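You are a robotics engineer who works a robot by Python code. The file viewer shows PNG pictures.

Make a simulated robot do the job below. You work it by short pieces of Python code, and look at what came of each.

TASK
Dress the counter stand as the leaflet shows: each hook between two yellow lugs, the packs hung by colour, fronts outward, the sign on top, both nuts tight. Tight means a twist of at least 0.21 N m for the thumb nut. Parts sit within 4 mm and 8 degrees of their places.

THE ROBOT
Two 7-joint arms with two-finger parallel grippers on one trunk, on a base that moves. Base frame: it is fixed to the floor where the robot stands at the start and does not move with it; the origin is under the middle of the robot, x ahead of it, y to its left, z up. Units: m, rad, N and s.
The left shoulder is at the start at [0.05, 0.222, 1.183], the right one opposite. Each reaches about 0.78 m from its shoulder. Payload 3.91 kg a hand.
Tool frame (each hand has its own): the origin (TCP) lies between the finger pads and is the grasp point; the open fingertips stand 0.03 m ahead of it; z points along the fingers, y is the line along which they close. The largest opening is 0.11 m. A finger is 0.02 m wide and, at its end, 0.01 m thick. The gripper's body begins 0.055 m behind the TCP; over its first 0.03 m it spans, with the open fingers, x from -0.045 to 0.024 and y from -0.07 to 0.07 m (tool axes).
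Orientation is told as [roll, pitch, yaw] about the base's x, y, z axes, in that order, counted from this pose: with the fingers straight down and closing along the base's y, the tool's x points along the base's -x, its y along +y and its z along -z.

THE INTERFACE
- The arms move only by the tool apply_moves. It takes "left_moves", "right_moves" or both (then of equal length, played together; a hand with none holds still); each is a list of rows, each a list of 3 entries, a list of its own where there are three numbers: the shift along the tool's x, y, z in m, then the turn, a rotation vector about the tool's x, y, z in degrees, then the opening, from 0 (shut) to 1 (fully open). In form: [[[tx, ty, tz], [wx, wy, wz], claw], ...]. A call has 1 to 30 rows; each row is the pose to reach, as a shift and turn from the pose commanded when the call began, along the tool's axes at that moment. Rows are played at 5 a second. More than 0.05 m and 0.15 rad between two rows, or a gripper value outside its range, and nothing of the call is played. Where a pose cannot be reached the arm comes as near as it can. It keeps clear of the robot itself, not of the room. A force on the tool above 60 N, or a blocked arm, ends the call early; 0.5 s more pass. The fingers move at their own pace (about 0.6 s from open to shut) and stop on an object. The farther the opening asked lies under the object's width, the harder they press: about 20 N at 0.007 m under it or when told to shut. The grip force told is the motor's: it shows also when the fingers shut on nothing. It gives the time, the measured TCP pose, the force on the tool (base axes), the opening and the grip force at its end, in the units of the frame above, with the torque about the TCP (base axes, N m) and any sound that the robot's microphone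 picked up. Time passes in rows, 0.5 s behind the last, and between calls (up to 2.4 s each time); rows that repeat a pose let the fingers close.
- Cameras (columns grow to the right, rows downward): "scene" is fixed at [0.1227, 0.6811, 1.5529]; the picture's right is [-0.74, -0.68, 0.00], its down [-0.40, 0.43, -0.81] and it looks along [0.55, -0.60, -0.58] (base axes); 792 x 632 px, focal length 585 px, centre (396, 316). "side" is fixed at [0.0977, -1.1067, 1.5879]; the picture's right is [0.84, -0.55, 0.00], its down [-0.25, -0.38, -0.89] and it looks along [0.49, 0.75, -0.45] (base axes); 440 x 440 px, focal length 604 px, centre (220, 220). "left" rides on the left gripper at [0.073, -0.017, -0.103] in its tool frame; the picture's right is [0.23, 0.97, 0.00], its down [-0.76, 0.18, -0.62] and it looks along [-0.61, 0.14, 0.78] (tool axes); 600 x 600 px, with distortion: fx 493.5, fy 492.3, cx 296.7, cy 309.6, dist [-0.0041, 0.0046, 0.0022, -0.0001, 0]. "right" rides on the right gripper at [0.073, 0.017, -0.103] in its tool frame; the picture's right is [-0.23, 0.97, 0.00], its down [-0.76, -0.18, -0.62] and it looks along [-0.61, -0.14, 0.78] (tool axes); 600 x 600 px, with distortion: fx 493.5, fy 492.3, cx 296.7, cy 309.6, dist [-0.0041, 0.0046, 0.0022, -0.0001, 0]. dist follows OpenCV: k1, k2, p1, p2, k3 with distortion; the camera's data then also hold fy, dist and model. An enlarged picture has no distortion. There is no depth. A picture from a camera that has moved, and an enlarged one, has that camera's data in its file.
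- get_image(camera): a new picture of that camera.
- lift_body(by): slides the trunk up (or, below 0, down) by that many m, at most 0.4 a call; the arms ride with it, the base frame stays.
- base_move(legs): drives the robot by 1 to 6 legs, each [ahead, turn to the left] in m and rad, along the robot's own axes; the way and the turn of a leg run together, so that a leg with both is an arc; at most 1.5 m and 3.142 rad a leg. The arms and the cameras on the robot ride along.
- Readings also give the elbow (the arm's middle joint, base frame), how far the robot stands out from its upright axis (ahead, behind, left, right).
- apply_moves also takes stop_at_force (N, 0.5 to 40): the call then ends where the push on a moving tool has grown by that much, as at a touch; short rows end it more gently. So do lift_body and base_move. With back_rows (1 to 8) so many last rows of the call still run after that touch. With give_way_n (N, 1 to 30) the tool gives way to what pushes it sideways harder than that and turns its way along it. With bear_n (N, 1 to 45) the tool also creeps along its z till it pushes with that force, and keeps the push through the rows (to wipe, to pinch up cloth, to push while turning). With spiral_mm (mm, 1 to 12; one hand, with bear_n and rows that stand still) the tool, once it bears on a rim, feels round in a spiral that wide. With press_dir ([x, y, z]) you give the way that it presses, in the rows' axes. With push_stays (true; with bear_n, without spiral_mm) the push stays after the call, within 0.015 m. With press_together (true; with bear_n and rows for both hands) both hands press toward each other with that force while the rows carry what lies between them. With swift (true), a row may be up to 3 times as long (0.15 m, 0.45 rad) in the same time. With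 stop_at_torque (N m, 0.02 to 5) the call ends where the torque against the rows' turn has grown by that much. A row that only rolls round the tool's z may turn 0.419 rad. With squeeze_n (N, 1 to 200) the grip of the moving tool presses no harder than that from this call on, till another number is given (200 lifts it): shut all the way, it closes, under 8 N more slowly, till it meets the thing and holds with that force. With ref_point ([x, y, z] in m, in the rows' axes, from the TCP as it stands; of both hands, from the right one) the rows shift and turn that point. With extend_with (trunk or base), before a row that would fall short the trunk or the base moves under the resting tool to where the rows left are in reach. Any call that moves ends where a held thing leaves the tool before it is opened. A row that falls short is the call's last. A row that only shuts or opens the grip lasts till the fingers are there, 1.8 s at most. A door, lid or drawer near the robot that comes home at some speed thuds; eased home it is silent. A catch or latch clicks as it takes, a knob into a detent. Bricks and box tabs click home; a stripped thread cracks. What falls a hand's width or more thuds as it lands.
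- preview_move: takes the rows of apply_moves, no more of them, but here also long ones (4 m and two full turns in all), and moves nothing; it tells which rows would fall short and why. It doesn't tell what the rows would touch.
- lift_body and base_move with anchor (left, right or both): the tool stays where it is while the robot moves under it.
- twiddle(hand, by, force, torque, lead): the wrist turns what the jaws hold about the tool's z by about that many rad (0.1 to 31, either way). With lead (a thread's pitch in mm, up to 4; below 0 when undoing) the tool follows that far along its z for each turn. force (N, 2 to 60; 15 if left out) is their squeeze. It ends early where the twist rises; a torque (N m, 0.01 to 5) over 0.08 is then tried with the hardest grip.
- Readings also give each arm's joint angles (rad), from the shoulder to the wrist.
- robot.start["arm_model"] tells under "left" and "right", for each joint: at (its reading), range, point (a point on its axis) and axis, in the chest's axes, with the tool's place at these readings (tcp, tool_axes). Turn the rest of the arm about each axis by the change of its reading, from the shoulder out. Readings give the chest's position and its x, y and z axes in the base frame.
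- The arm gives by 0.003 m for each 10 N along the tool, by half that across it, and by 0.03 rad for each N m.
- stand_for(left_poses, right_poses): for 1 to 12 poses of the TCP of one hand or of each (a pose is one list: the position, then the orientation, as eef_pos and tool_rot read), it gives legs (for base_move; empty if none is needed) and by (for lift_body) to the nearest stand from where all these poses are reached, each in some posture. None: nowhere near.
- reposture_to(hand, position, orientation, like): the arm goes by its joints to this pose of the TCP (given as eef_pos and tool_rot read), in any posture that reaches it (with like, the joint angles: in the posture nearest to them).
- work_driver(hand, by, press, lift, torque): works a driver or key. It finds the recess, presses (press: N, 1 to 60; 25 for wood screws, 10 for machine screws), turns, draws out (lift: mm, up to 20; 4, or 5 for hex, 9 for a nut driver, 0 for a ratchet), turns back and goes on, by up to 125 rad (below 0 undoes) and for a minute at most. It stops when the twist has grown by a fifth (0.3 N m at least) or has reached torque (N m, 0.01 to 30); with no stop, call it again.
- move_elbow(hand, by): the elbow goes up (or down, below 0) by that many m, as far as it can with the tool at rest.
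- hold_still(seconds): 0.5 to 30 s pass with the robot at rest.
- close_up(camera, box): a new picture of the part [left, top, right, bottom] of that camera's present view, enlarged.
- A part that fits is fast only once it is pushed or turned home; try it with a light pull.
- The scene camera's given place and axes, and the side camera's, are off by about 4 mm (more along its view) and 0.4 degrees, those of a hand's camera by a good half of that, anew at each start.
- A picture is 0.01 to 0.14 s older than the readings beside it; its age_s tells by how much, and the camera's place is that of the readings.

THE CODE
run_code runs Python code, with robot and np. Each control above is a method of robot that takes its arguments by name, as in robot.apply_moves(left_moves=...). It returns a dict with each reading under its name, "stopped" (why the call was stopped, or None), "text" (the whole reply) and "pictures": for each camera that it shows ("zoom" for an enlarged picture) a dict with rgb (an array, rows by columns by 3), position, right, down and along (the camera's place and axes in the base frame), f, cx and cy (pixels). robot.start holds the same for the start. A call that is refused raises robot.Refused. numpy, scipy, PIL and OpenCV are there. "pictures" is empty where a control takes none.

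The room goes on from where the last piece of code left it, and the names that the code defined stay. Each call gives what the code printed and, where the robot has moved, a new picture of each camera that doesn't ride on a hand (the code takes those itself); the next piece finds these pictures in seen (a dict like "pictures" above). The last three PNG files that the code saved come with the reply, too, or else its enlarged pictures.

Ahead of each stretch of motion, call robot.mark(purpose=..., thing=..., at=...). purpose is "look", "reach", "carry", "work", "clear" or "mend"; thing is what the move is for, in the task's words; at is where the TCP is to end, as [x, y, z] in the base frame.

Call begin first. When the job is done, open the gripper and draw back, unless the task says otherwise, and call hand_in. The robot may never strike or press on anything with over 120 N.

Request:
begin()

```text
The code runs in /workdir/runs/start0.
clock: 0.0
left_eef_pos: [0.4035, -0.0093, 1.2278]
left_tool_rot: [0.0, 0.0, -0.002]
left_ft_force: [1.5, 0.1, 0.5]
left_wrist_torque: [-0.01, 0.0, 0.0]
left_gripper_width: 0.1096
left_gripper_force: 0.0
left_joint angles: [2.063, 0.154, -1.435, 1.342, -1.126, 1.868, -1.85]
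left_elbow: [0.3104, 0.249, 1.3239]
right_eef_pos: [0.3476, -0.3103, 1.1859]
right_tool_rot: [0.0, -0.002, 0.0]
right_ft_force: [0.0, 0.2, 0.2]
right_wrist_torque: [0.03, 0.03, 0.0]
right_gripper_width: 0.1099
right_gripper_force: 0.0
right_joint angles: [-0.164, 2.215, 0.485, 1.937, -0.885, 1.567, -2.562]
right_elbow: [0.0986, -0.4528, 1.3641]
trunk travel left (down, up): [-0.425, 0.057]
robot x, y, heading: [-0.0007, 0.0001, 0.004]
stands out: [0.448, 0.293, 0.311, 0.529]
chest position: [0.0005, 0.0004, 1.1819]
chest axes: [[1.0, 0.0, 0.0], [0.0, 1.0, 0.0], [0.0, 0.0, 1.0]]
at 0 s; pictures: scene, side
```

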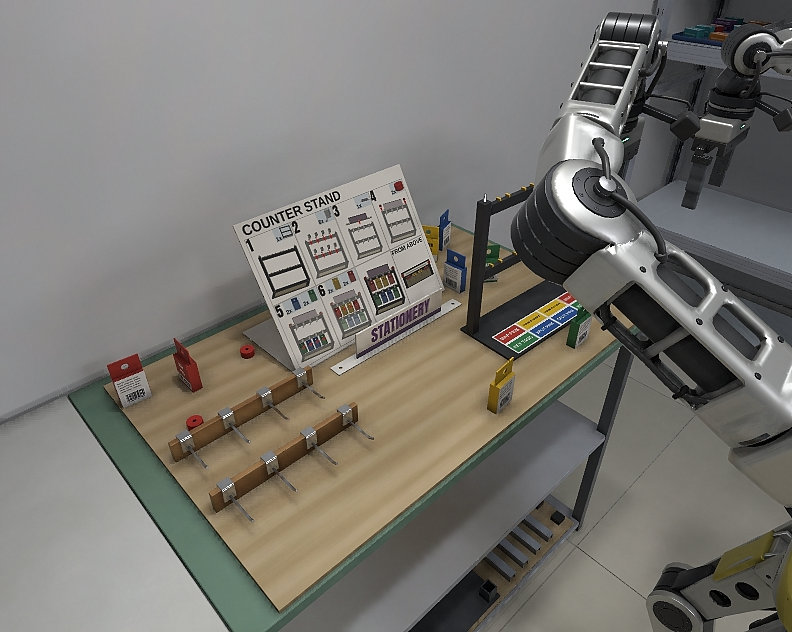

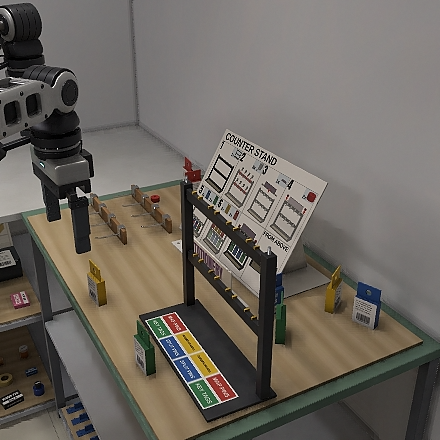

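```python
import os
print(os.getcwd())
print(robot.start.keys())
print(robot.start['arm_model'])
from PIL import Image
def save(p,name):
    Image.fromarray(np.asarray(p['rgb']).astype(np.uint8)).save(name)
r=robot.close_up(camera='scene',box=[225,155,455,385])
print(r['text'])
z=r['pictures']['zoom']; print({k:(v if k!='rgb' else v.shape) for k,v in z.items()})
save(z,'z1.png')
r=robot.close_up(camera='side',box=[180,120,340,280])
save(r['pictures']['zoom'],'z2.png')
```

```text
/workdir/runs/start0
dict_keys(['stopped', 'text', 'clock', 'left_eef_pos', 'left_tool_rot', 'left_ft_force', 'left_wrist_torque', 'left_gripper_width', 'left_gripper_force', 'left_joint angles', 'left_elbow', 'right_eef_pos', 'right_tool_rot', 'right_ft_force', 'right_wrist_torque', 'right_gripper_width', 'right_gripper_force', 'right_joint angles', 'right_elbow', 'trunk travel left (down, up)', 'robot x, y, heading', 'stands out', 'chest position', 'chest axes', 'pictures', 'arm_model'])
{'left': {'at': [2.0628, 0.15359, -1.43379, 1.34233, -1.12644, 1.86768, -1.85075], 'range': [[-1.15192, 2.96706], [-0.40143, 2.56563], [-2.56563, 2.56563], [0.03491, 2.51327], [-2.86234, 2.86234], [-2.00713, 2.00713], [-3.00197, 3.00197]], 'point': [[0.05, 0.1578, 0.0], [0.05, 0.2222, 0.0], [0.1278, 0.2359, 0.0417], [0.3106, 0.2482, 0.1427], [0.3516, 0.1709, 0.1779], [0.4035, -0.009, 0.2353], [0.4035, -0.009, 0.1803]], 'axis': [[0.0, -1.0, 0.0], [-0.4723, 0.0, 0.8814], [-0.8711, -0.153, -0.4668], [0.4863, -0.1349, -0.8633], [-0.2646, 0.9189, -0.2926], [0.961, 0.2767, 0.0], [-0.0001, 0.0001, 1.0]], 'slides': [False, False, False, False, False, False, False], 'tcp': [0.4035, -0.0091, 0.0453], 'tool_axes': [[-1.0, -0.0004, -0.0001], [-0.0004, 1.0, -0.0001], [0.0001, -0.0001, -1.0]]}, 'right': {'at': [-0.16354, 2.21552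, 0.48468, 1.93662, -0.88523, 1.56678, -2.56249], 'range': [[-1.15192, 2.96706], [-0.40143, 2.56563], [-2.56563, 2.56563], [0.03491, 2.51327], [-2.86234, 2.86234], [-2.00713, 2.00713], [-3.00197, 3.00197]], 'point': [[0.05, -0.1578, 0.0], [0.05, -0.2222, 0.0], [0.0587, -0.2936, 0.0529], [0.0978, -0.4545, 0.1809], [0.1834, -0.417, 0.1933], [0.3473, -0.3097, 0.1926], [0.3473, -0.3098, 0.1376]], 'axis': [[0.0, -1.0, 0.0], [-0.9867, 0.0, 0.1628], [0.0978, -0.7992, 0.593], [-0.3447, 0.5318, 0.7736], [0.8368, 0.5475, -0.0035], [-0.5475, 0.8368, -0.0008], [0.0009, -0.0004, -1.0]], 'slides': [False, False, False, False, False, False, False], 'tcp': [0.3475, -0.3098, 0.0026], 'tool_axes': [[-1.0, -0.0002, -0.0009], [-0.0002, 1.0, -0.0004], [0.0009, -0.0004, -1.0]]}}
2.75 times; it has an f, cx and cy of its own
{'position': array([0.1227, 0.6811, 1.5529]), 'right': array([-0.7369, -0.6759,  0.    ]), 'down': array([-0.3954,  0.431 , -0.8111]), 'along': array([ 0.5483, -0.5977, -0.5849]), 'f': 1608.4, 'cx': 549.9, 'cy': 442.4, 'age_s': 0.123, 'rgb': (632, 792, 3)}
at 0 s; pictures: z1.png, z2.png
```

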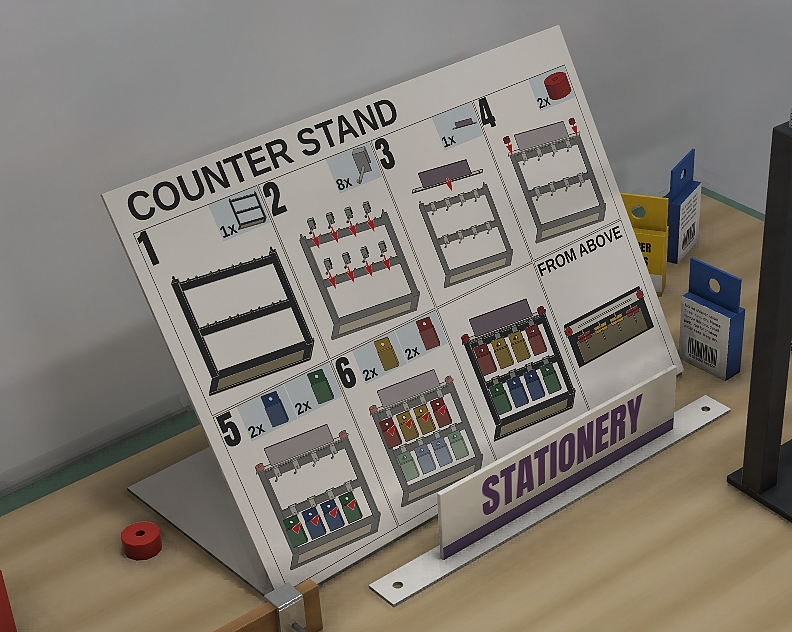

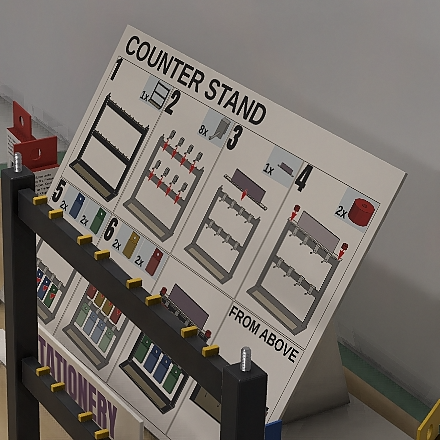

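```python
def zoom(cam,box,name):
    r=robot.close_up(camera=cam,box=list(box))
    z=r['pictures']['zoom']; save(z,name); return z
Z={}
Z['a']=zoom('scene',[330,230,450,330],'z1.png')
Z['b']=zoom('scene',[280,270,400,370],'z2.png')
Z['c']=zoom('scene',[295,180,425,285],'z3.png')
```

```text
at 0 s; pictures: z1.png, z2.png, z3.png
```

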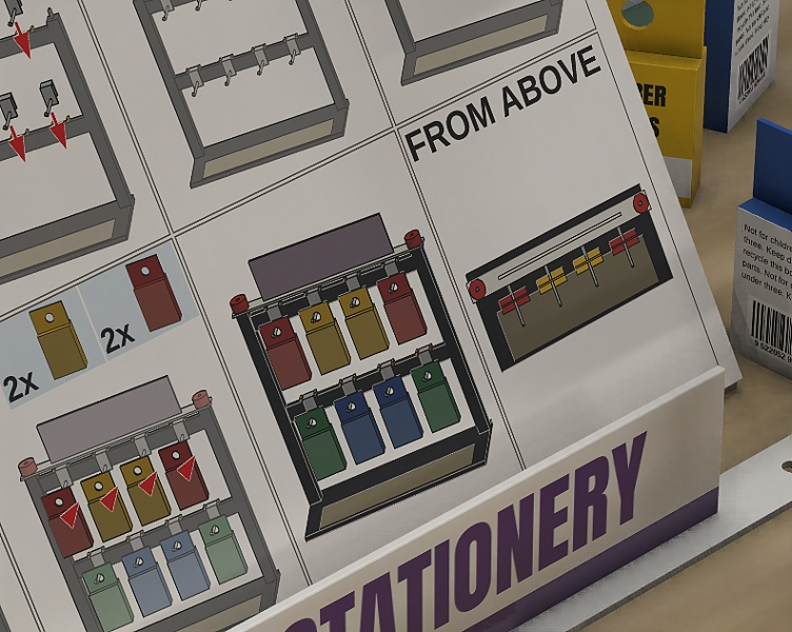

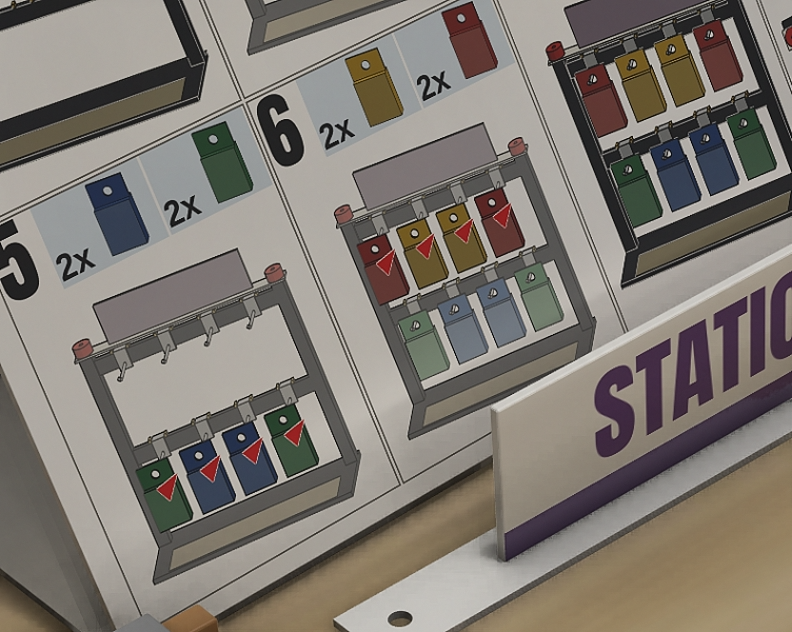

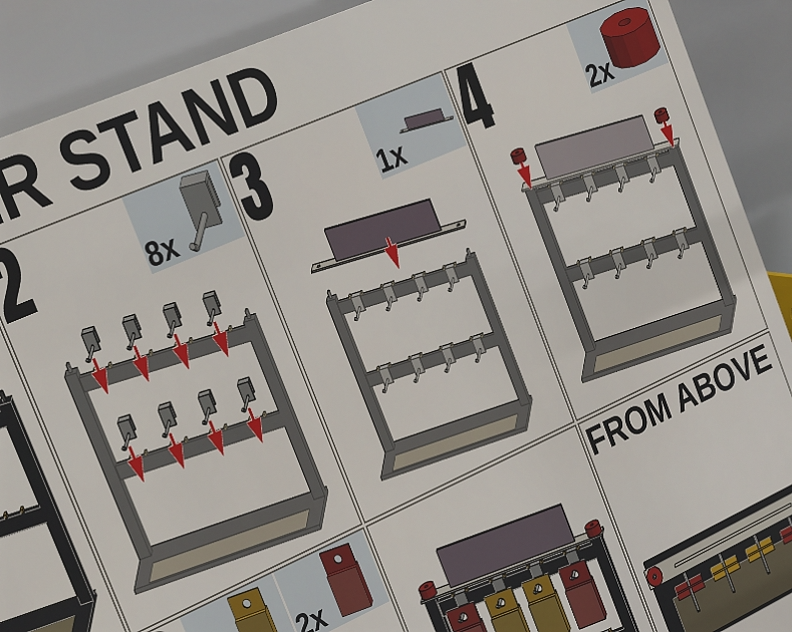

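```python
Z['d']=zoom('scene',[155,350,395,540],'z1.png')
Z['e']=zoom('scene',[420,170,620,370],'z2.png')
Z['f']=zoom('side',[120,170,320,430],'z3.png')
```

```text
at 0 s; pictures: z1.png, z2.png, z3.png
```

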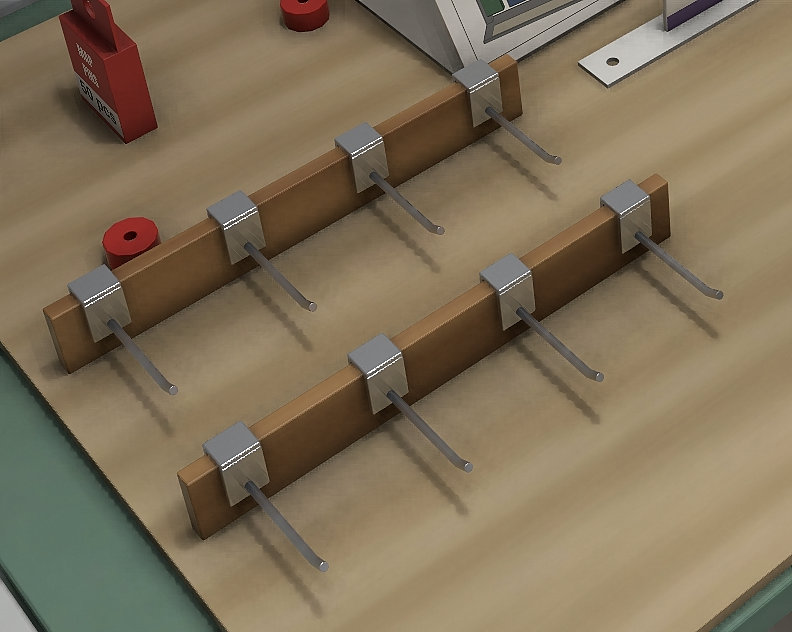

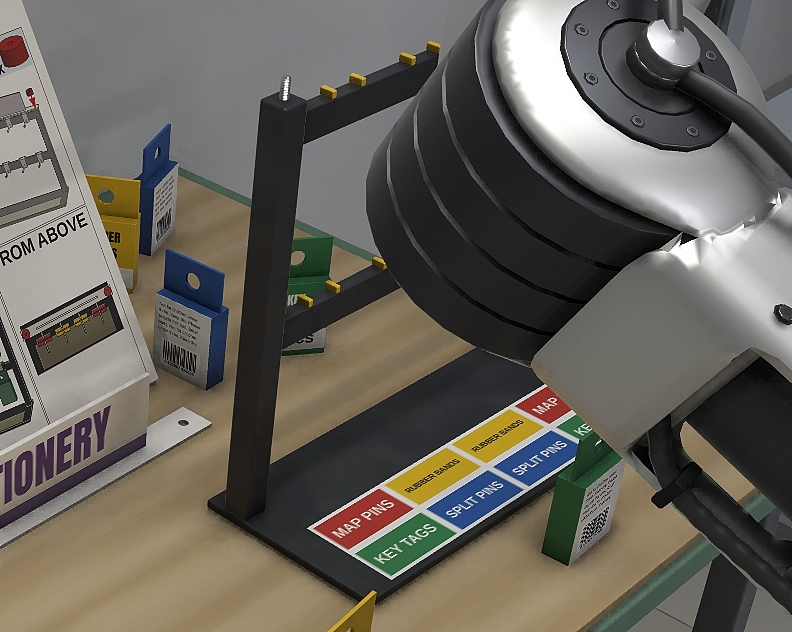

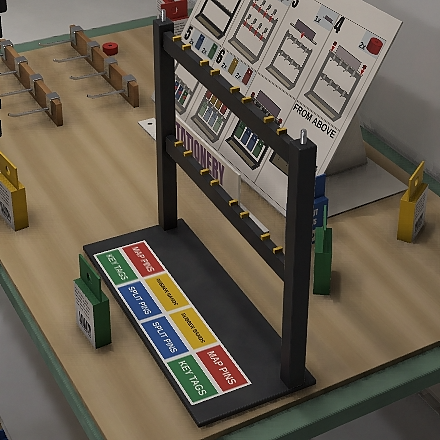

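```python
P0={}
for c in ['left','right']:
    r=robot.get_image(camera=c); p=r['pictures'][c]; P0[c]=p; save(p,c+'.png')
    print(c,{k:(v if k!='rgb' else v.shape) for k,v in p.items()})
for c in ['scene','side']:
    p=robot.start['pictures'][c]; P0[c]=p
    print(c,{k:(v if k!='rgb' else v.shape) for k,v in p.items()})
```

```text
left {'position': array([ 0.3291, -0.0268,  1.3309]), 'right': array([-2.265e-01,  9.741e-01, -4.000e-04]), 'down': array([0.762 , 0.1774, 0.6227]), 'along': array([ 0.6067,  0.1408, -0.7824]), 'f': 493.5, 'cx': 296.7, 'cy': 309.6, 'fy': 492.3, 'dist': array([-0.0041,  0.0046,  0.0022, -0.0001,  0.    ]), 'model': 'radial', 'age_s': 0.051, 'rgb': (600, 600, 3)}
right {'position': array([ 0.273 , -0.2928,  1.2882]), 'right': array([ 0.2258,  0.9742, -0.    ]), 'down': array([ 0.7612, -0.1764,  0.6241]), 'along': array([ 0.608 , -0.1409, -0.7813]), 'f': 493.5, 'cx': 296.7, 'cy': 309.6, 'fy': 492.3, 'dist': array([-0.0041,  0.0046,  0.0022, -0.0001,  0.    ]), 'model': 'radial', 'age_s': 0.023, 'rgb': (600, 600, 3)}
scene {'position': array([0.1227, 0.6811, 1.5529]), 'right': array([-0.7369, -0.6759,  0.    ]), 'down': array([-0.3954,  0.431 , -0.8111]), 'along': array([ 0.5483, -0.5977, -0.5849]), 'f': 585.3, 'cx': 396.0, 'cy': 316.0, 'age_s': 0.123, 'rgb': (632, 792, 3)}
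side {'position': array([ 0.0977, -1.1067,  1.5879]), 'right': array([ 0.8366, -0.5478,  0.    ]), 'down': array([-0.2473, -0.3777, -0.8923]), 'along': array([ 0.4888,  0.7465, -0.4515]), 'f': 604.4, 'cx': 220.0, 'cy': 220.0, 'age_s': 0.097, 'rgb': (440, 440, 3)}
at 0 s; pictures: left.png, right.png
```

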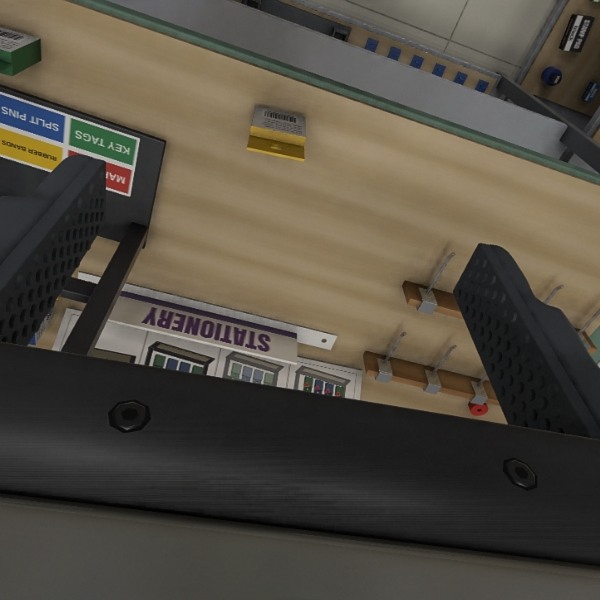

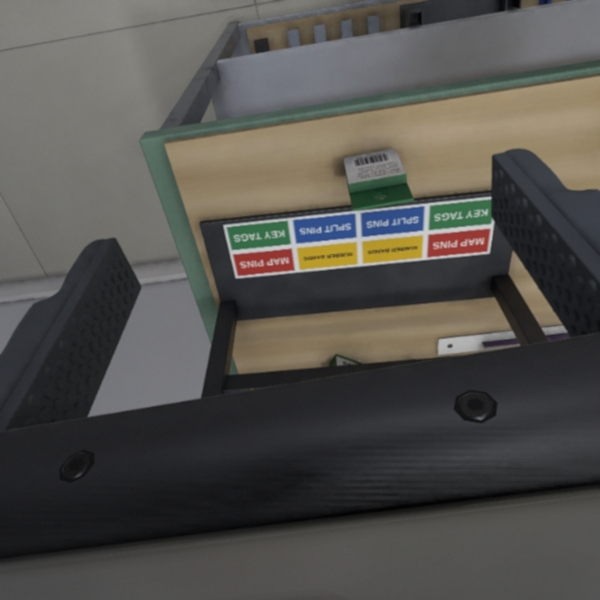

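```python
Z['s_top']=zoom('scene',[455,165,560,249],'z1.png')
Z['d_topL']=zoom('side',[172,168,245,241],'z2.png')
Z['d_topR']=zoom('side',[217,205,290,278],'z3.png')
for k in ['s_top','d_topL','d_topR']: print(k,Z[k]['f'],Z[k]['cx'],Z[k]['cy'],Z[k]['rgb'].shape)
```

```text
s_top 4404.0 -442.9 1136.1 (632, 792, 3)
d_topL 3643.2 289.3 313.4 (440, 440, 3)
d_topR 3643.2 18.1 90.4 (440, 440, 3)
at 0 s; pictures: z1.png, z2.png, z3.png
```

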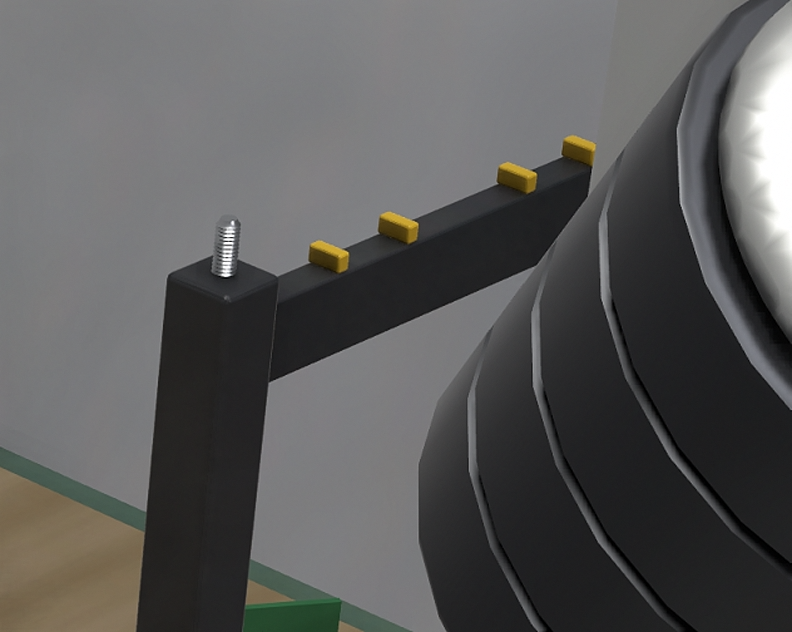

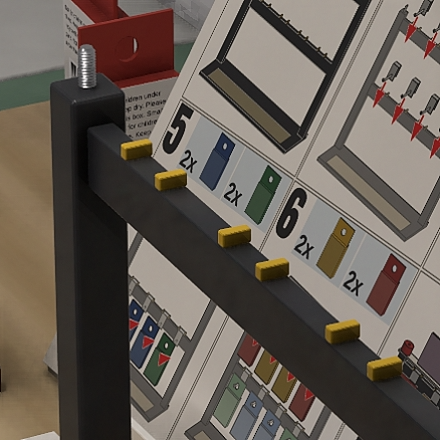

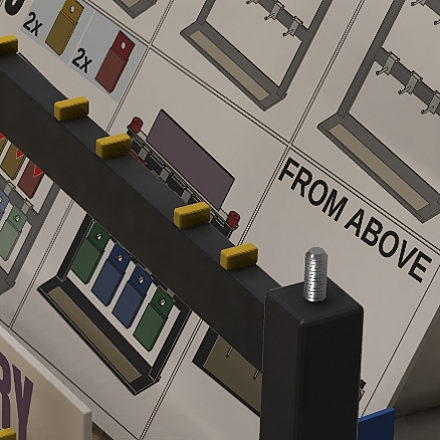

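```python
Z['s_h1']=zoom('scene',[190,440,322,545],'z1.png')
Z['d_h']=zoom('side',[80,175,180,260],'z2.png')
Z['l_h']=zoom('left',[350,230,520,420],'z3.png')
```

```text
at 0 s; pictures: z1.png, z2.png, z3.png
```

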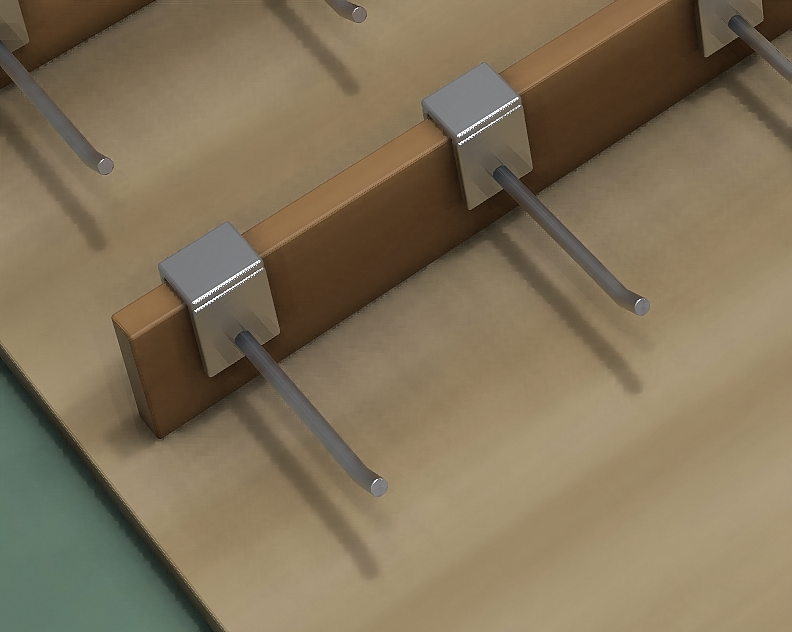

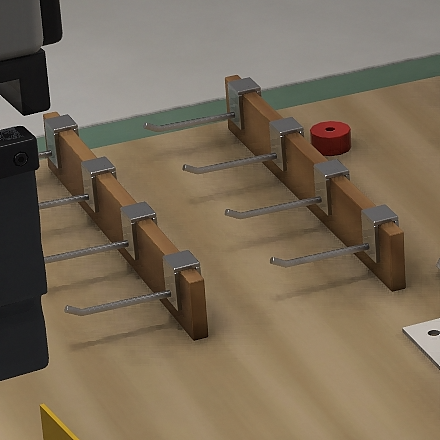

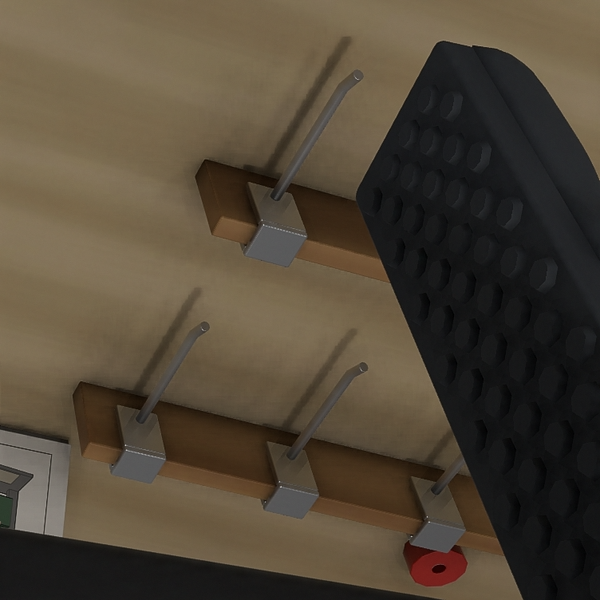

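```python
import cv2
from scipy.spatial.transform import Rotation as Rot
from scipy.optimize import least_squares
np.set_printoptions(precision=4,suppress=True,linewidth=160)
def ray(p,u,v):
    fy=p.get('fy',p['f'])
    x=(u-p['cx'])/p['f']; y=(v-p['cy'])/fy
    if p.get('dist') is not None and 'dist' in p:
        K=np.array([[p['f'],0,p['cx']],[0,fy,p['cy']],[0,0,1]])
        q=cv2.undistortPoints(np.array([[[u,v]]],float),K,np.array(p['dist'],float))[0,0]; x,y=q
    d=np.array(p['along'])+x*np.array(p['right'])+y*np.array(p['down'])
    return np.array(p['position'],float),d/np.linalg.norm(d)
def proj(p,X):
    X=np.atleast_2d(X)-np.array(p['position'])
    z=X@np.array(p['along']); x=X@np.array(p['right'])/z; y=X@np.array(p['down'])/z
    if 'dist' in p and p['dist'] is not None:
        k1,k2,p1,p2,k3=p['dist']; r2=x*x+y*y; s=1+k1*r2+k2*r2**2
        x,y=x*s+2*p1*x*y+p2*(r2+2*x*x), y*s+p1*(r2+2*y*y)+2*p2*x*y
    return np.stack([p['cx']+p['f']*x,p['cy']+p.get('fy',p['f'])*y],1).squeeze()
def tri(obs,verbose=True):
    A=np.zeros((3,3));b=np.zeros(3);R=[]
    for p,u,v in obs:
        o,d=ray(p,u,v);M=np.eye(3)-np.outer(d,d);A+=M;b+=M@o;R.append((o,M))
    X=np.linalg.solve(A,b)
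    if verbose: print(X,'res mm',[round(1000*np.linalg.norm(M@(X-o)),1) for o,M in R])
    return X
def onz(p,u,v,z):
    o,d=ray(p,u,v); return o+d*(z-o[2])/d[2]
def onx(p,u,v,x):
    o,d=ray(p,u,v); return o+d*(x-o[0])/d[0]
def ony(p,u,v,y):
    o,d=ray(p,u,v); return o+d*(y-o[1])/d[1]
print('studL tip'); tri([(Z['s_top'],228,217),(Z['d_topL'],87,47)])
print('studL base'); tri([(Z['s_top'],224,273),(Z['d_topL'],89,85)])
print('lugs')
for a,b in zip([(329,251),(398,222),(517,172),(579,145)],[(136,145),(171,176),(234,232),(272,265)]):
    tri([(Z['s_top'],*a),(Z['d_topL'],*b)])
print('hooks tips')
tri([(Z['d'],720,295),(Z['d_h'],68,309),(Z['l_h'],357,75)])
tri([(Z['d'],557,160),(Z['d_h'],273,260),(Z['l_h'],204,326)])
tri([(Z['d'],440,230),(Z['d_h'],228,212),(Z['l_h'],363,367)])
tri([(Z['d'],313,307),(Z['d_h'],185,167)])
tri([(Z['d'],173,390),(Z['d_h'],147,124)])
print('nut');tri([(Z['d'],130,236),(Z['d_h'],330,129),(Z['l_h'],438,569)])
print('rack corner bottom');tri([(Z['d'],670,237),(Z['d_h'],193,339),(Z['l_h'],205,160)])
```

```text
studL tip
[ 0.6558 -0.134   1.1227] res mm [np.float64(2.3), np.float64(2.3)]
studL base
[ 0.6558 -0.1342  1.1087] res mm [np.float64(1.9), np.float64(1.9)]
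lugs
[ 0.6513 -0.1724  1.1026] res mm [np.float64(2.3), np.float64(2.3)]
[ 0.6487 -0.1984  1.1022] res mm [np.float64(2.4), np.float64(2.4)]
[ 0.6437 -0.244   1.102 ] res mm [np.float64(2.5), np.float64(2.5)]
[ 0.6414 -0.2694  1.1018] res mm [np.float64(2.7), np.float64(2.7)]
hooks tips
[0.5873 0.2246 0.8377] res mm [np.float64(3.4), np.float64(4.2), np.float64(3.0)]
[0.7172 0.2146 0.8377] res mm [np.float64(3.6), np.float64(4.4), np.float64(3.9)]
[0.723  0.2894 0.838 ] res mm [np.float64(3.1), np.float64(4.4), np.float64(3.8)]
[0.7265 0.3665 0.8395] res mm [np.float64(2.8), np.float64(2.8)]
[0.7327 0.4408 0.8401] res mm [np.float64(2.3), np.float64(2.3)]
nut
[0.85   0.3922 0.8246] res mm [np.float64(2.7), np.float64(5.3), np.float64(5.3)]
rack corner bottom
[0.6529 0.1956 0.8108] res mm [np.float64(3.5), np.float64(4.6), np.float64(4.0)]
at 0 s; pictures: none, as the robot has not moved
```

```python
Z['s_lab']=zoom('scene',[455,265,600,380],'z1.png')
Z['d_lab']=zoom('side',[130,295,280,430],'z2.png')
Z['r_lab']=zoom('right',[190,130,520,360],'z3.png')
```

```text
at 0 s; pictures: z1.png, z2.png, z3.png
```

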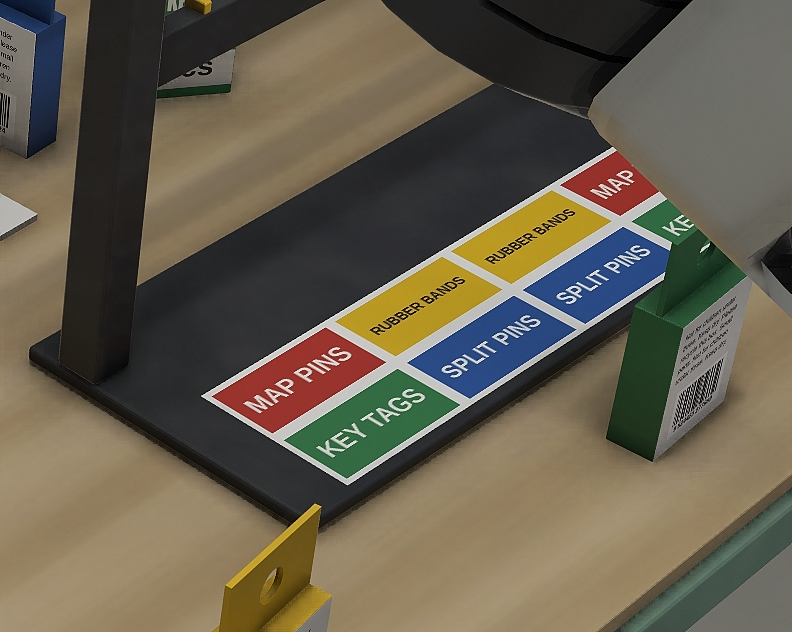

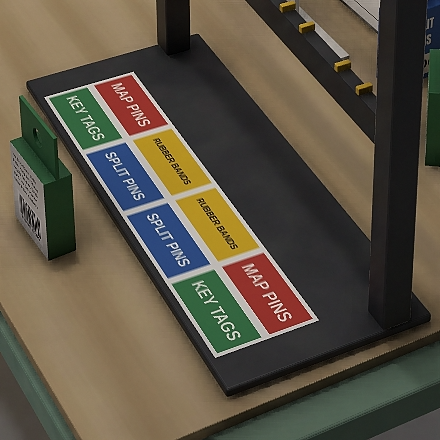

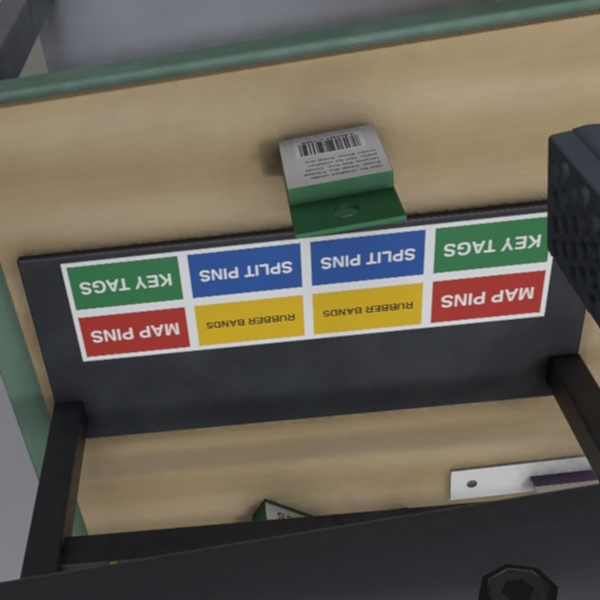

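```python
Z['l_lab']=zoom('left',[0,20,200,260],'z1.png')
Z['l_sign']=zoom('left',[60,240,360,400],'z2.png')
Z['l_y']=zoom('left',[230,80,330,180],'z3.png')
```

```text
at 0 s; pictures: z1.png, z2.png, z3.png
```

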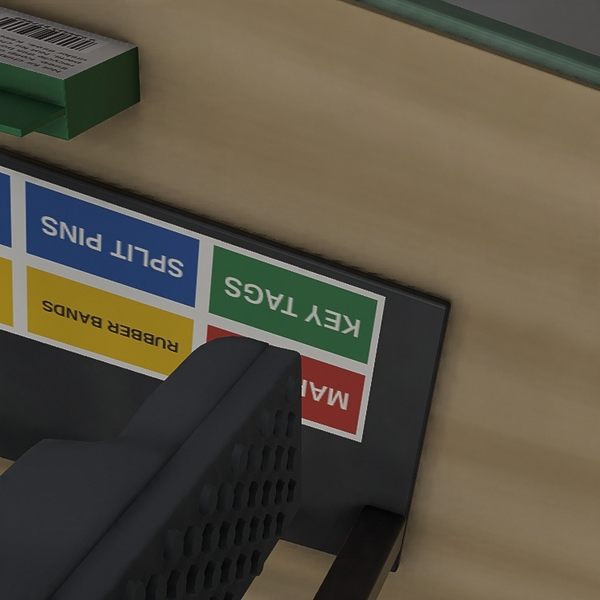

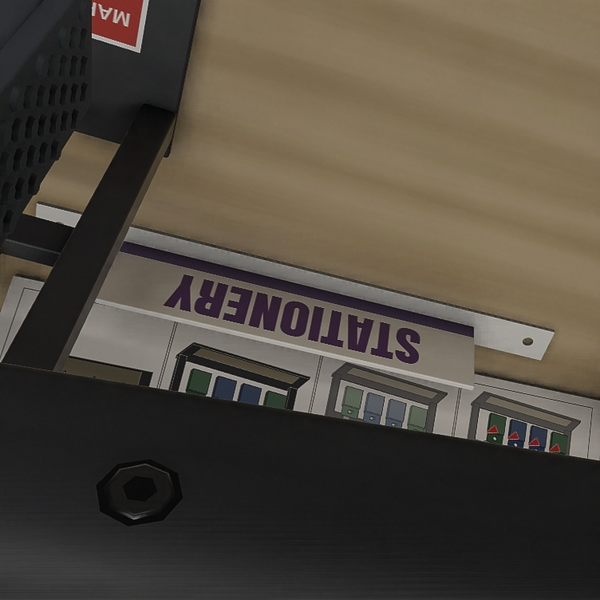

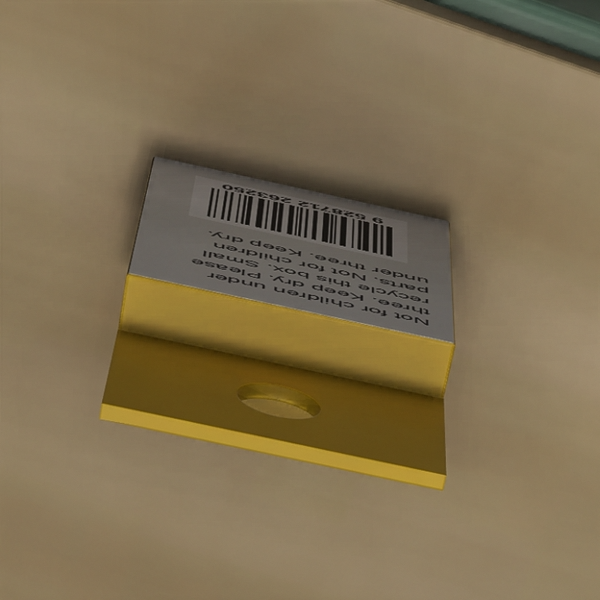

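```python
Z['s_red']=zoom('scene',[95,325,265,440],'z1.png')
Z['s_y']=zoom('scene',[470,295,620,420],'z2.png')
Z['d_pk']=zoom('side',[265,245,395,360],'z3.png')
```

```text
at 0 s; pictures: z1.png, z2.png, z3.png
```

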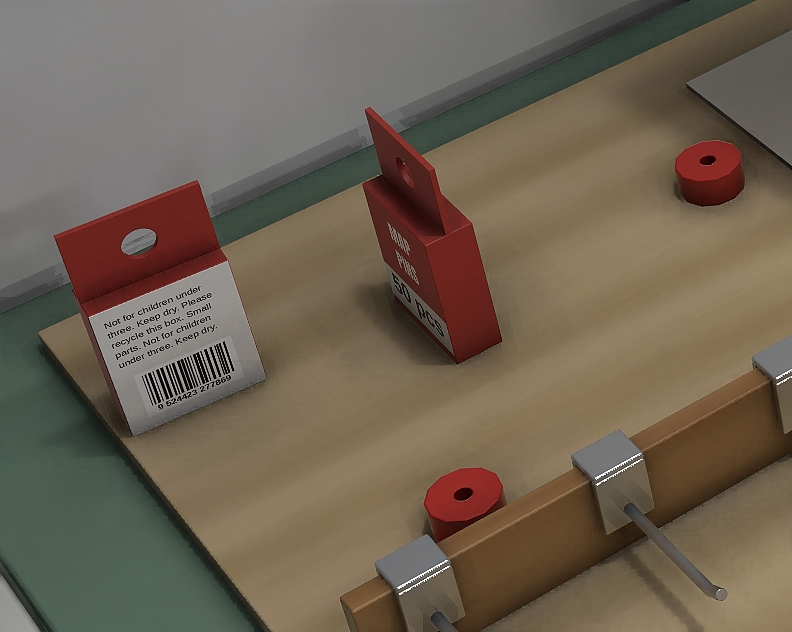

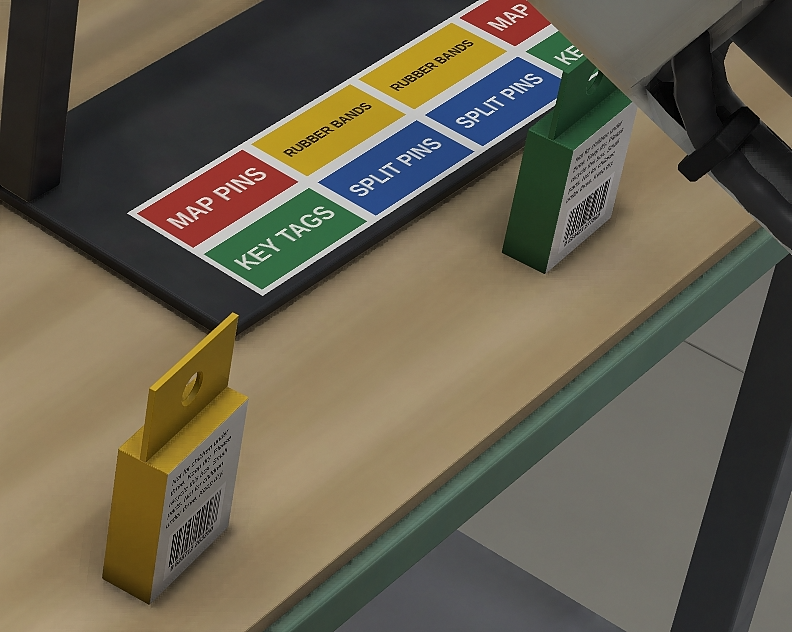

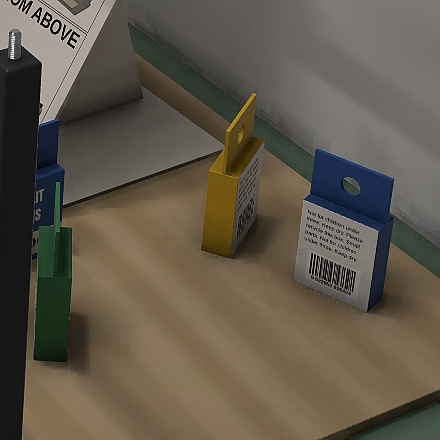

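```python
Z['s_sign']=zoom('scene',[322,280,472,390],'z1.png')
Z['d_y']=zoom('side',[65,245,140,320],'z2.png')
Z['d_sign']=zoom('side',[160,215,270,320],'z3.png')
```

```text
at 0 s; pictures: z1.png, z2.png, z3.png
```

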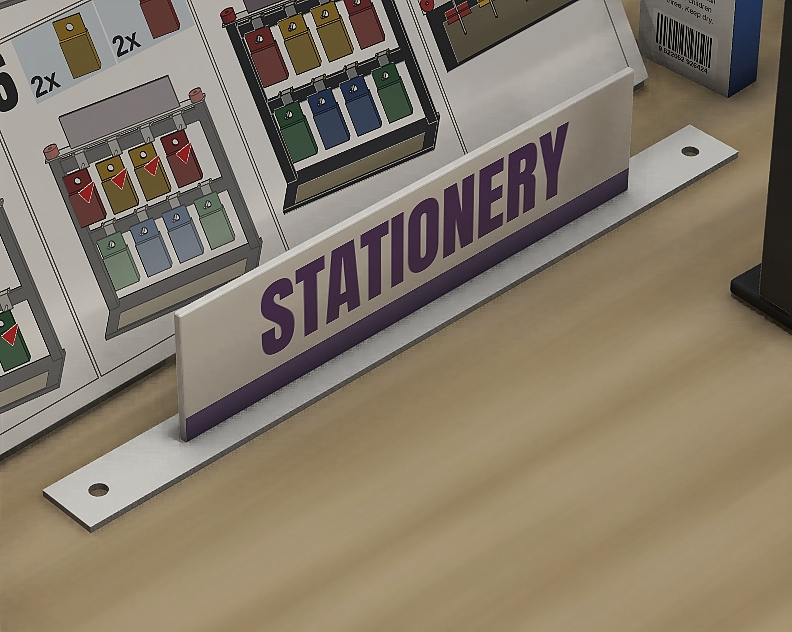

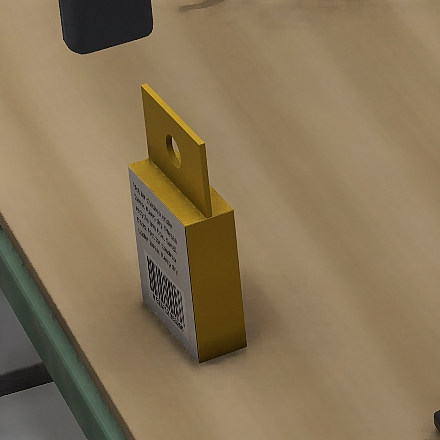

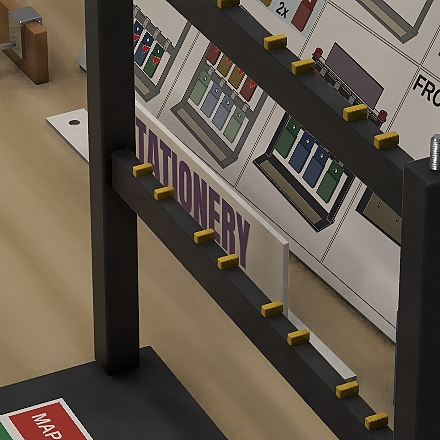

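```python
Z['s_pk']=zoom('scene',[410,195,542,305],'z1.png')
Z['d_low']=zoom('side',[185,245,275,335],'z2.png')
Z['d_red']=zoom('side',[140,145,215,220],'z3.png')
```

```text
at 0 s; pictures: z1.png, z2.png, z3.png
```

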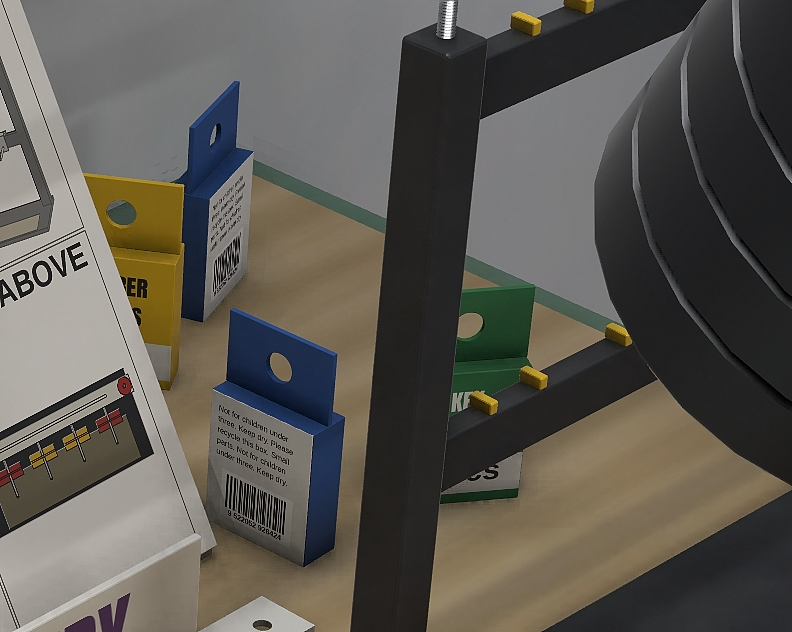

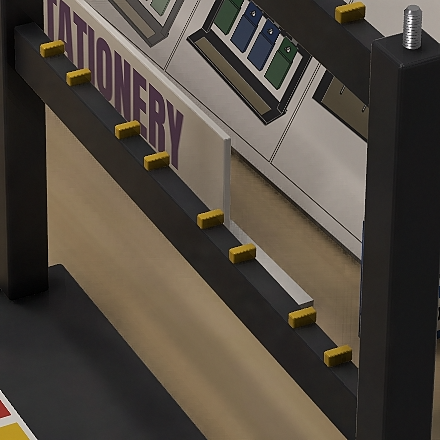

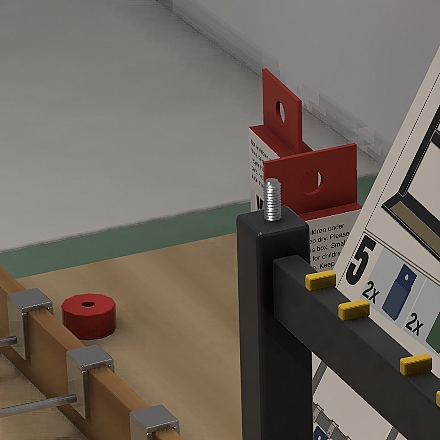

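```python
def camof(k):
    return {'s':'scene','d':'side','l':'left','r':'right'}[k[0]] if '_' in k else ('side' if k=='f' else 'scene')
for k in Z: Z[k]['cam']=camof(k)
for c in P0: P0[c]['cam']=c
CAL={c:np.zeros(6) for c in ['scene','side','left','right']}
def cor(p,cal=None):
    c=(cal or CAL)[p['cam']]
    R=np.stack([p['right'],p['down'],p['along']],1)
    U,_,Vt=np.linalg.svd(R);R=U@Vt
    q=dict(p); q['position']=np.array(p['position'])+R@c[:3]
    R2=R@Rot.from_rotvec(c[3:]).as_matrix()
    q['right'],q['down'],q['along']=R2[:,0],R2[:,1],R2[:,2]
    return q
OBS={
'labFL':[('s_lab',347,485),('d_lab',46,97),('l_lab',385,296)],
'labBL':[('s_lab',201,396),('d_lab',133,72),('l_lab',361,442),('r_lab',544,317)],
'labFR':[('d_lab',217,357),('r_lab',61,264)],
'labBR':[('d_lab',319,320),('r_lab',82,362)],
'labC':[('s_lab',513,290),('r_lab',308,290),('l_lab',19,263)],
'labL':[('s_lab',394,363),('d_lab',128,139),('r_lab',432,277),('l_lab',202,316)],
'studLtip':[('s_top',228,217),('d_topL',87,47)],
'lugU0':[('s_top',329,251),('d_topL',136,145)],
'lugU1':[('s_top',398,222),('d_topL',171,176)],
'lugU2':[('s_top',517,172),('d_topL',234,232)],
'lugU3':[('s_top',579,145),('d_topL',272,265)],
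'lugL0':[('s_pk',484,398),('d_low',52,46)],
'lugL1':[('s_pk',534,373),('d_low',78,73)],
'lugL2':[('s_pk',619,330),('d_low',127,126)],
'tipA0':[('d',720,295),('d_h',68,309),('l_h',357,75)],
'tipB0':[('d',557,160),('d_h',273,260),('l_h',204,326)],
'tipB1':[('d',440,230),('d_h',228,212),('l_h',363,367)],
'tipB2':[('d',313,307),('d_h',185,167)],
'tipB3':[('d',173,390),('d_h',147,124)],
'nutA':[('s_red',463,494),('d_red',88,304),('l_h',438,569)],
'signHL':[('s_sign',98,490),('d_sign',75,122),('l_sign',528,341)],
'signHR':[('s_sign',690,151),('r_lab',472,484)],
'signFL':[('s_sign',91,526),('l_sign',555,331),('d_sign',47,115)],
'signFR':[('s_sign',738,152),('l_sign',37,203),('r_lab',450,471)],
'signTR':[('s_sign',634,70),('d_low',224,139)],
'signTL':[('s_sign',180,316),('l_sign',474,385)],
'yTopP':[('l_y',454,343),('s_y',168,475),('d_y',128,166)],
'yTopM':[('l_y',128,273),('s_y',247,398),('d_y',186,226)],
'yBotP':[('l_y',448,221),('s_y',151,604),('d_y',142,302)],
'yBotM':[('l_y',154,156),('s_y',229,527),('d_y',199,363)],
'yTabP':[('l_y',446,474),('s_y',155,392),('d_y',141,86)],
'yTabM':[('l_y',103,404),('s_y',238,316),('d_y',200,146)],
'b2TabL':[('s_pk',192,127),('d_pk',316,149)],
'b2TabR':[('s_pk',238,82),('d_pk',395,174)],
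'y2Tab':[('s_pk',183,185),('d_pk',254,93)],
'r1TabL':[('s_red',55,235),('d_red',265,68)],
'r1TabR':[('s_red',197,181),('d_red',300,95)],
'r2Tab':[('s_red',368,108),('d_red',355,143)],
}
def BA(OBS,extra=None,verbose=True):
    names=list(OBS); cams=['scene','side','left','right']
    X0=np.array([tri([(cor(Z[k]),u,v) for k,u,v in OBS[n]],False) for n in names])
    def res(x):
        cal={c:x[6*i:6*i+6] for i,c in enumerate(cams)}
        X=x[24:].reshape(-1,3); r=[]; cc={}
        for n,Xi in zip(names,X):
            for k,u,v in OBS[n]:
                if k not in cc: cc[k]=cor(Z[k],cal)
                r+=list((proj(cc[k],Xi)-[u,v])/1.2)
        for c in cams:
            s=1 if c in('scene','side') else 0.55
            r+=list(cal[c][:3]/(s*np.array([.003,.003,.005])))+list(cal[c][3:]/(s*np.radians(.3)))
        if extra: r+=list(extra(dict(zip(names,X)),cal))
        return np.array(r)
    x0=np.concatenate([CAL[c] for c in cams]+[X0.ravel()])
    s=least_squares(res,x0,x_scale=0.001,loss='soft_l1',f_scale=2)
    cal={c:s.x[6*i:6*i+6] for i,c in enumerate(cams)}
    PT=dict(zip(names,s.x[24:].reshape(-1,3)))
    if verbose:
        for c in cams: print(c,cal[c][:3]*1000,np.degrees(cal[c][3:]))
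        for n in names: print(n,PT[n],[np.round(proj(cor(Z[k],cal),PT[n])-[u,v],1).tolist() for k,u,v in OBS[n]])
    return cal,PT
def ex(P,cal):
    r=[]
    zs=[P[n][2] for n in ['labFL','labBL','labFR','labBR','labC','labL']]; r+=list((np.array(zs)-np.mean(zs))/0.0003)
    zs=[P[n][2] for n in ['tipA0','tipB0','tipB1','tipB2','tipB3']]; r+=list((np.array(zs)-np.mean(zs))/0.0007)
    zs=[P[n][2] for n in ['yTabP','yTabM','b2TabL','b2TabR','y2Tab','r1TabL','r1TabR','r2Tab']]; r+=list((np.array(zs)-np.mean(zs))/0.0005)
    zs=[P[n][2] for n in ['signHL','signHR','signFL','signFR']]; r+=list((np.array(zs)-np.mean(zs))/0.0005)
    r+=list((P['yTopP']-P['yBotP'])[:2]/0.0005)
    return r
cal,PT=BA(OBS,ex)
```

```text
scene [ 1.4813  3.1015 -2.2414] [0.1505 0.3567 0.1327]
side [-1.4221 -1.3743  3.018 ] [-0.1026  0.1405  0.2363]
left [0.4329 1.0813 0.1236] [ 0.2238  0.1568 -0.1664]
right [-1.4892  0.1981  1.5166] [-0.0379 -0.1018  0.0601]
labFL [ 0.54   -0.1442  0.819 ] [[0.3, 0.1], [-1.1, 0.2], [-0.3, 1.0]]
labBL [ 0.6092 -0.1523  0.819 ] [[0.1, 0.1], [0.9, -0.6], [-0.3, 0.0], [0.4, -0.8]]
labFR [ 0.5074 -0.4298  0.819 ] [[-0.0, -0.1], [-0.1, 0.0]]
labBR [ 0.5761 -0.4385  0.8191] [[1.3, -0.3], [0.3, -1.9]]
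labC [ 0.5584 -0.2909  0.819 ] [[-1.9, -0.7], [-0.0, 0.8], [0.1, -4.7]]
labL [ 0.5662 -0.2187  0.819 ] [[1.1, 0.5], [-0.4, -0.9], [-1.7, 0.9], [1.0, 0.8]]
studLtip [ 0.652  -0.1421  1.1234] [[-0.1, -0.2], [-0.1, 0.2]]
lugU0 [ 0.647  -0.1804  1.1036] [[-0.2, -0.4], [-0.3, 0.5]]
lugU1 [ 0.6442 -0.2064  1.1034] [[-0.1, -0.2], [-0.1, 0.2]]
lugU2 [ 0.6388 -0.252   1.1035] [[0.1, 0.1], [0.1, -0.1]]
lugU3 [ 0.6362 -0.2773  1.1034] [[0.3, 0.5], [0.3, -0.5]]
lugL0 [ 0.6465 -0.1803  0.9642] [[0.4, 0.6], [0.5, -0.7]]
lugL1 [ 0.6434 -0.2057  0.9645] [[0.2, 0.2], [0.2, -0.3]]
lugL2 [ 0.6381 -0.2514  0.9643] [[0.3, 0.5], [0.4, -0.5]]
tipA0 [0.5849 0.222  0.8387] [[-0.5, -0.5], [-0.3, 0.3], [0.0, -0.3]]
tipB0 [0.7143 0.2116 0.8386] [[0.3, 0.1], [0.2, -0.3], [0.1, 0.1]]
tipB1 [0.7203 0.2863 0.8387] [[-0.1, 0.1], [-0.0, -0.4], [-0.2, -0.2]]
tipB2 [0.7257 0.3608 0.8387] [[-0.1, -0.1], [-0.1, 0.2]]
tipB3 [0.7324 0.4354 0.8388] [[-0.4, -0.6], [-0.6, 1.1]]
nutA [0.8473 0.3887 0.8248] [[0.1, -0.2], [1.3, -0.8], [0.8, -1.6]]
signHL [0.7726 0.1181 0.8137] [[0.2, 0.0], [0.0, -0.5], [-0.0, 0.1]]
signHR [ 0.7467 -0.2002  0.814 ] [[-0.1, 0.3], [-0.3, 0.0]]
signFL [0.7599 0.1338 0.8141] [[-0.3, 0.2], [-0.5, 1.0], [-0.7, 1.7]]
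signFR [ 0.7315 -0.2141  0.8136] [[0.5, -0.1], [-0.2, 0.1], [0.9, 0.7]]
signTR [ 0.7482 -0.1602  0.8729] [[0.5, 0.8], [0.6, -0.9]]
signTL [0.7677 0.0777 0.8731] [[0.3, 0.5], [-0.2, 1.1]]
yTopP [0.4812 0.0184 0.8723] [[-0.1, -0.1], [-0.0, -0.4], [-0.3, 0.3]]
yTopM [ 0.4826 -0.0329  0.8722] [[0.0, 1.0], [1.2, 0.2], [-1.0, 1.0]]
yBotP [0.4811 0.0182 0.8114] [[0.0, -0.9], [-0.8, 0.3], [1.6, -1.5]]
yBotM [ 0.4822 -0.0329  0.8115] [[0.2, -0.3], [-0.3, -0.6], [0.4, 0.1]]
yTabP [0.49   0.0189 0.9043] [[0.0, 0.4], [0.2, -0.2], [-0.6, 0.7]]
yTabM [ 0.4913 -0.0328  0.9042] [[-0.4, 0.2], [-0.5, 0.2], [-1.1, -0.1]]
b2TabL [ 0.9245 -0.3732  0.9043] [[0.7, 1.3], [1.1, -2.7]]
b2TabR [ 0.9389 -0.4229  0.9045] [[-0.7, -0.8], [-0.7, 2.1]]
y2Tab [ 0.9022 -0.3381  0.9041] [[-1.0, -13.0], [-3.4, 38.9]]
r1TabL [0.9907 0.4492 0.9043] [[0.3, 0.7], [0.6, -1.0]]
r1TabR [0.9819 0.3991 0.9047] [[-0.6, -0.4], [-0.3, 3.2]]
r2Tab [0.9747 0.3322 0.9042] [[0.3, 0.4], [0.3, -1.0]]
at 0 s; pictures: none, as the robot has not moved
```

```python
OBS['y2Tab']=[('s_pk',183,185),('d_pk',227,128)]
OBS['labC']=[('s_lab',513,290),('r_lab',308,290)]
cal,PT=BA(OBS,ex,False); CAL.update(cal); print(CAL, PT['y2Tab'])
def zz(k,cam,box,name):
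    Z[k]=zoom(cam,box,name); Z[k]['cam']=cam; return Z[k]
zz('s_base','scene',[520,415,792,632],'z1.png')
zz('s_hand','scene',[560,0,792,230],'z2.png')
zz('d_hand','side',[0,40,220,270],'z3.png');
```

```text
{'scene': array([ 0.0006,  0.0018, -0.0024,  0.0012,  0.0069,  0.0019]), 'side': array([-0.0017, -0.0015,  0.0028, -0.0018,  0.0026,  0.0032]), 'left': array([ 0.0003,  0.0008,  0.0003,  0.0037,  0.0033, -0.0036]), 'right': array([-0.0015,  0.    ,  0.0015, -0.0004, -0.0016,  0.0007])} [ 0.8928 -0.327   0.9045]
at 0 s; pictures: z1.png, z2.png, z3.png
```

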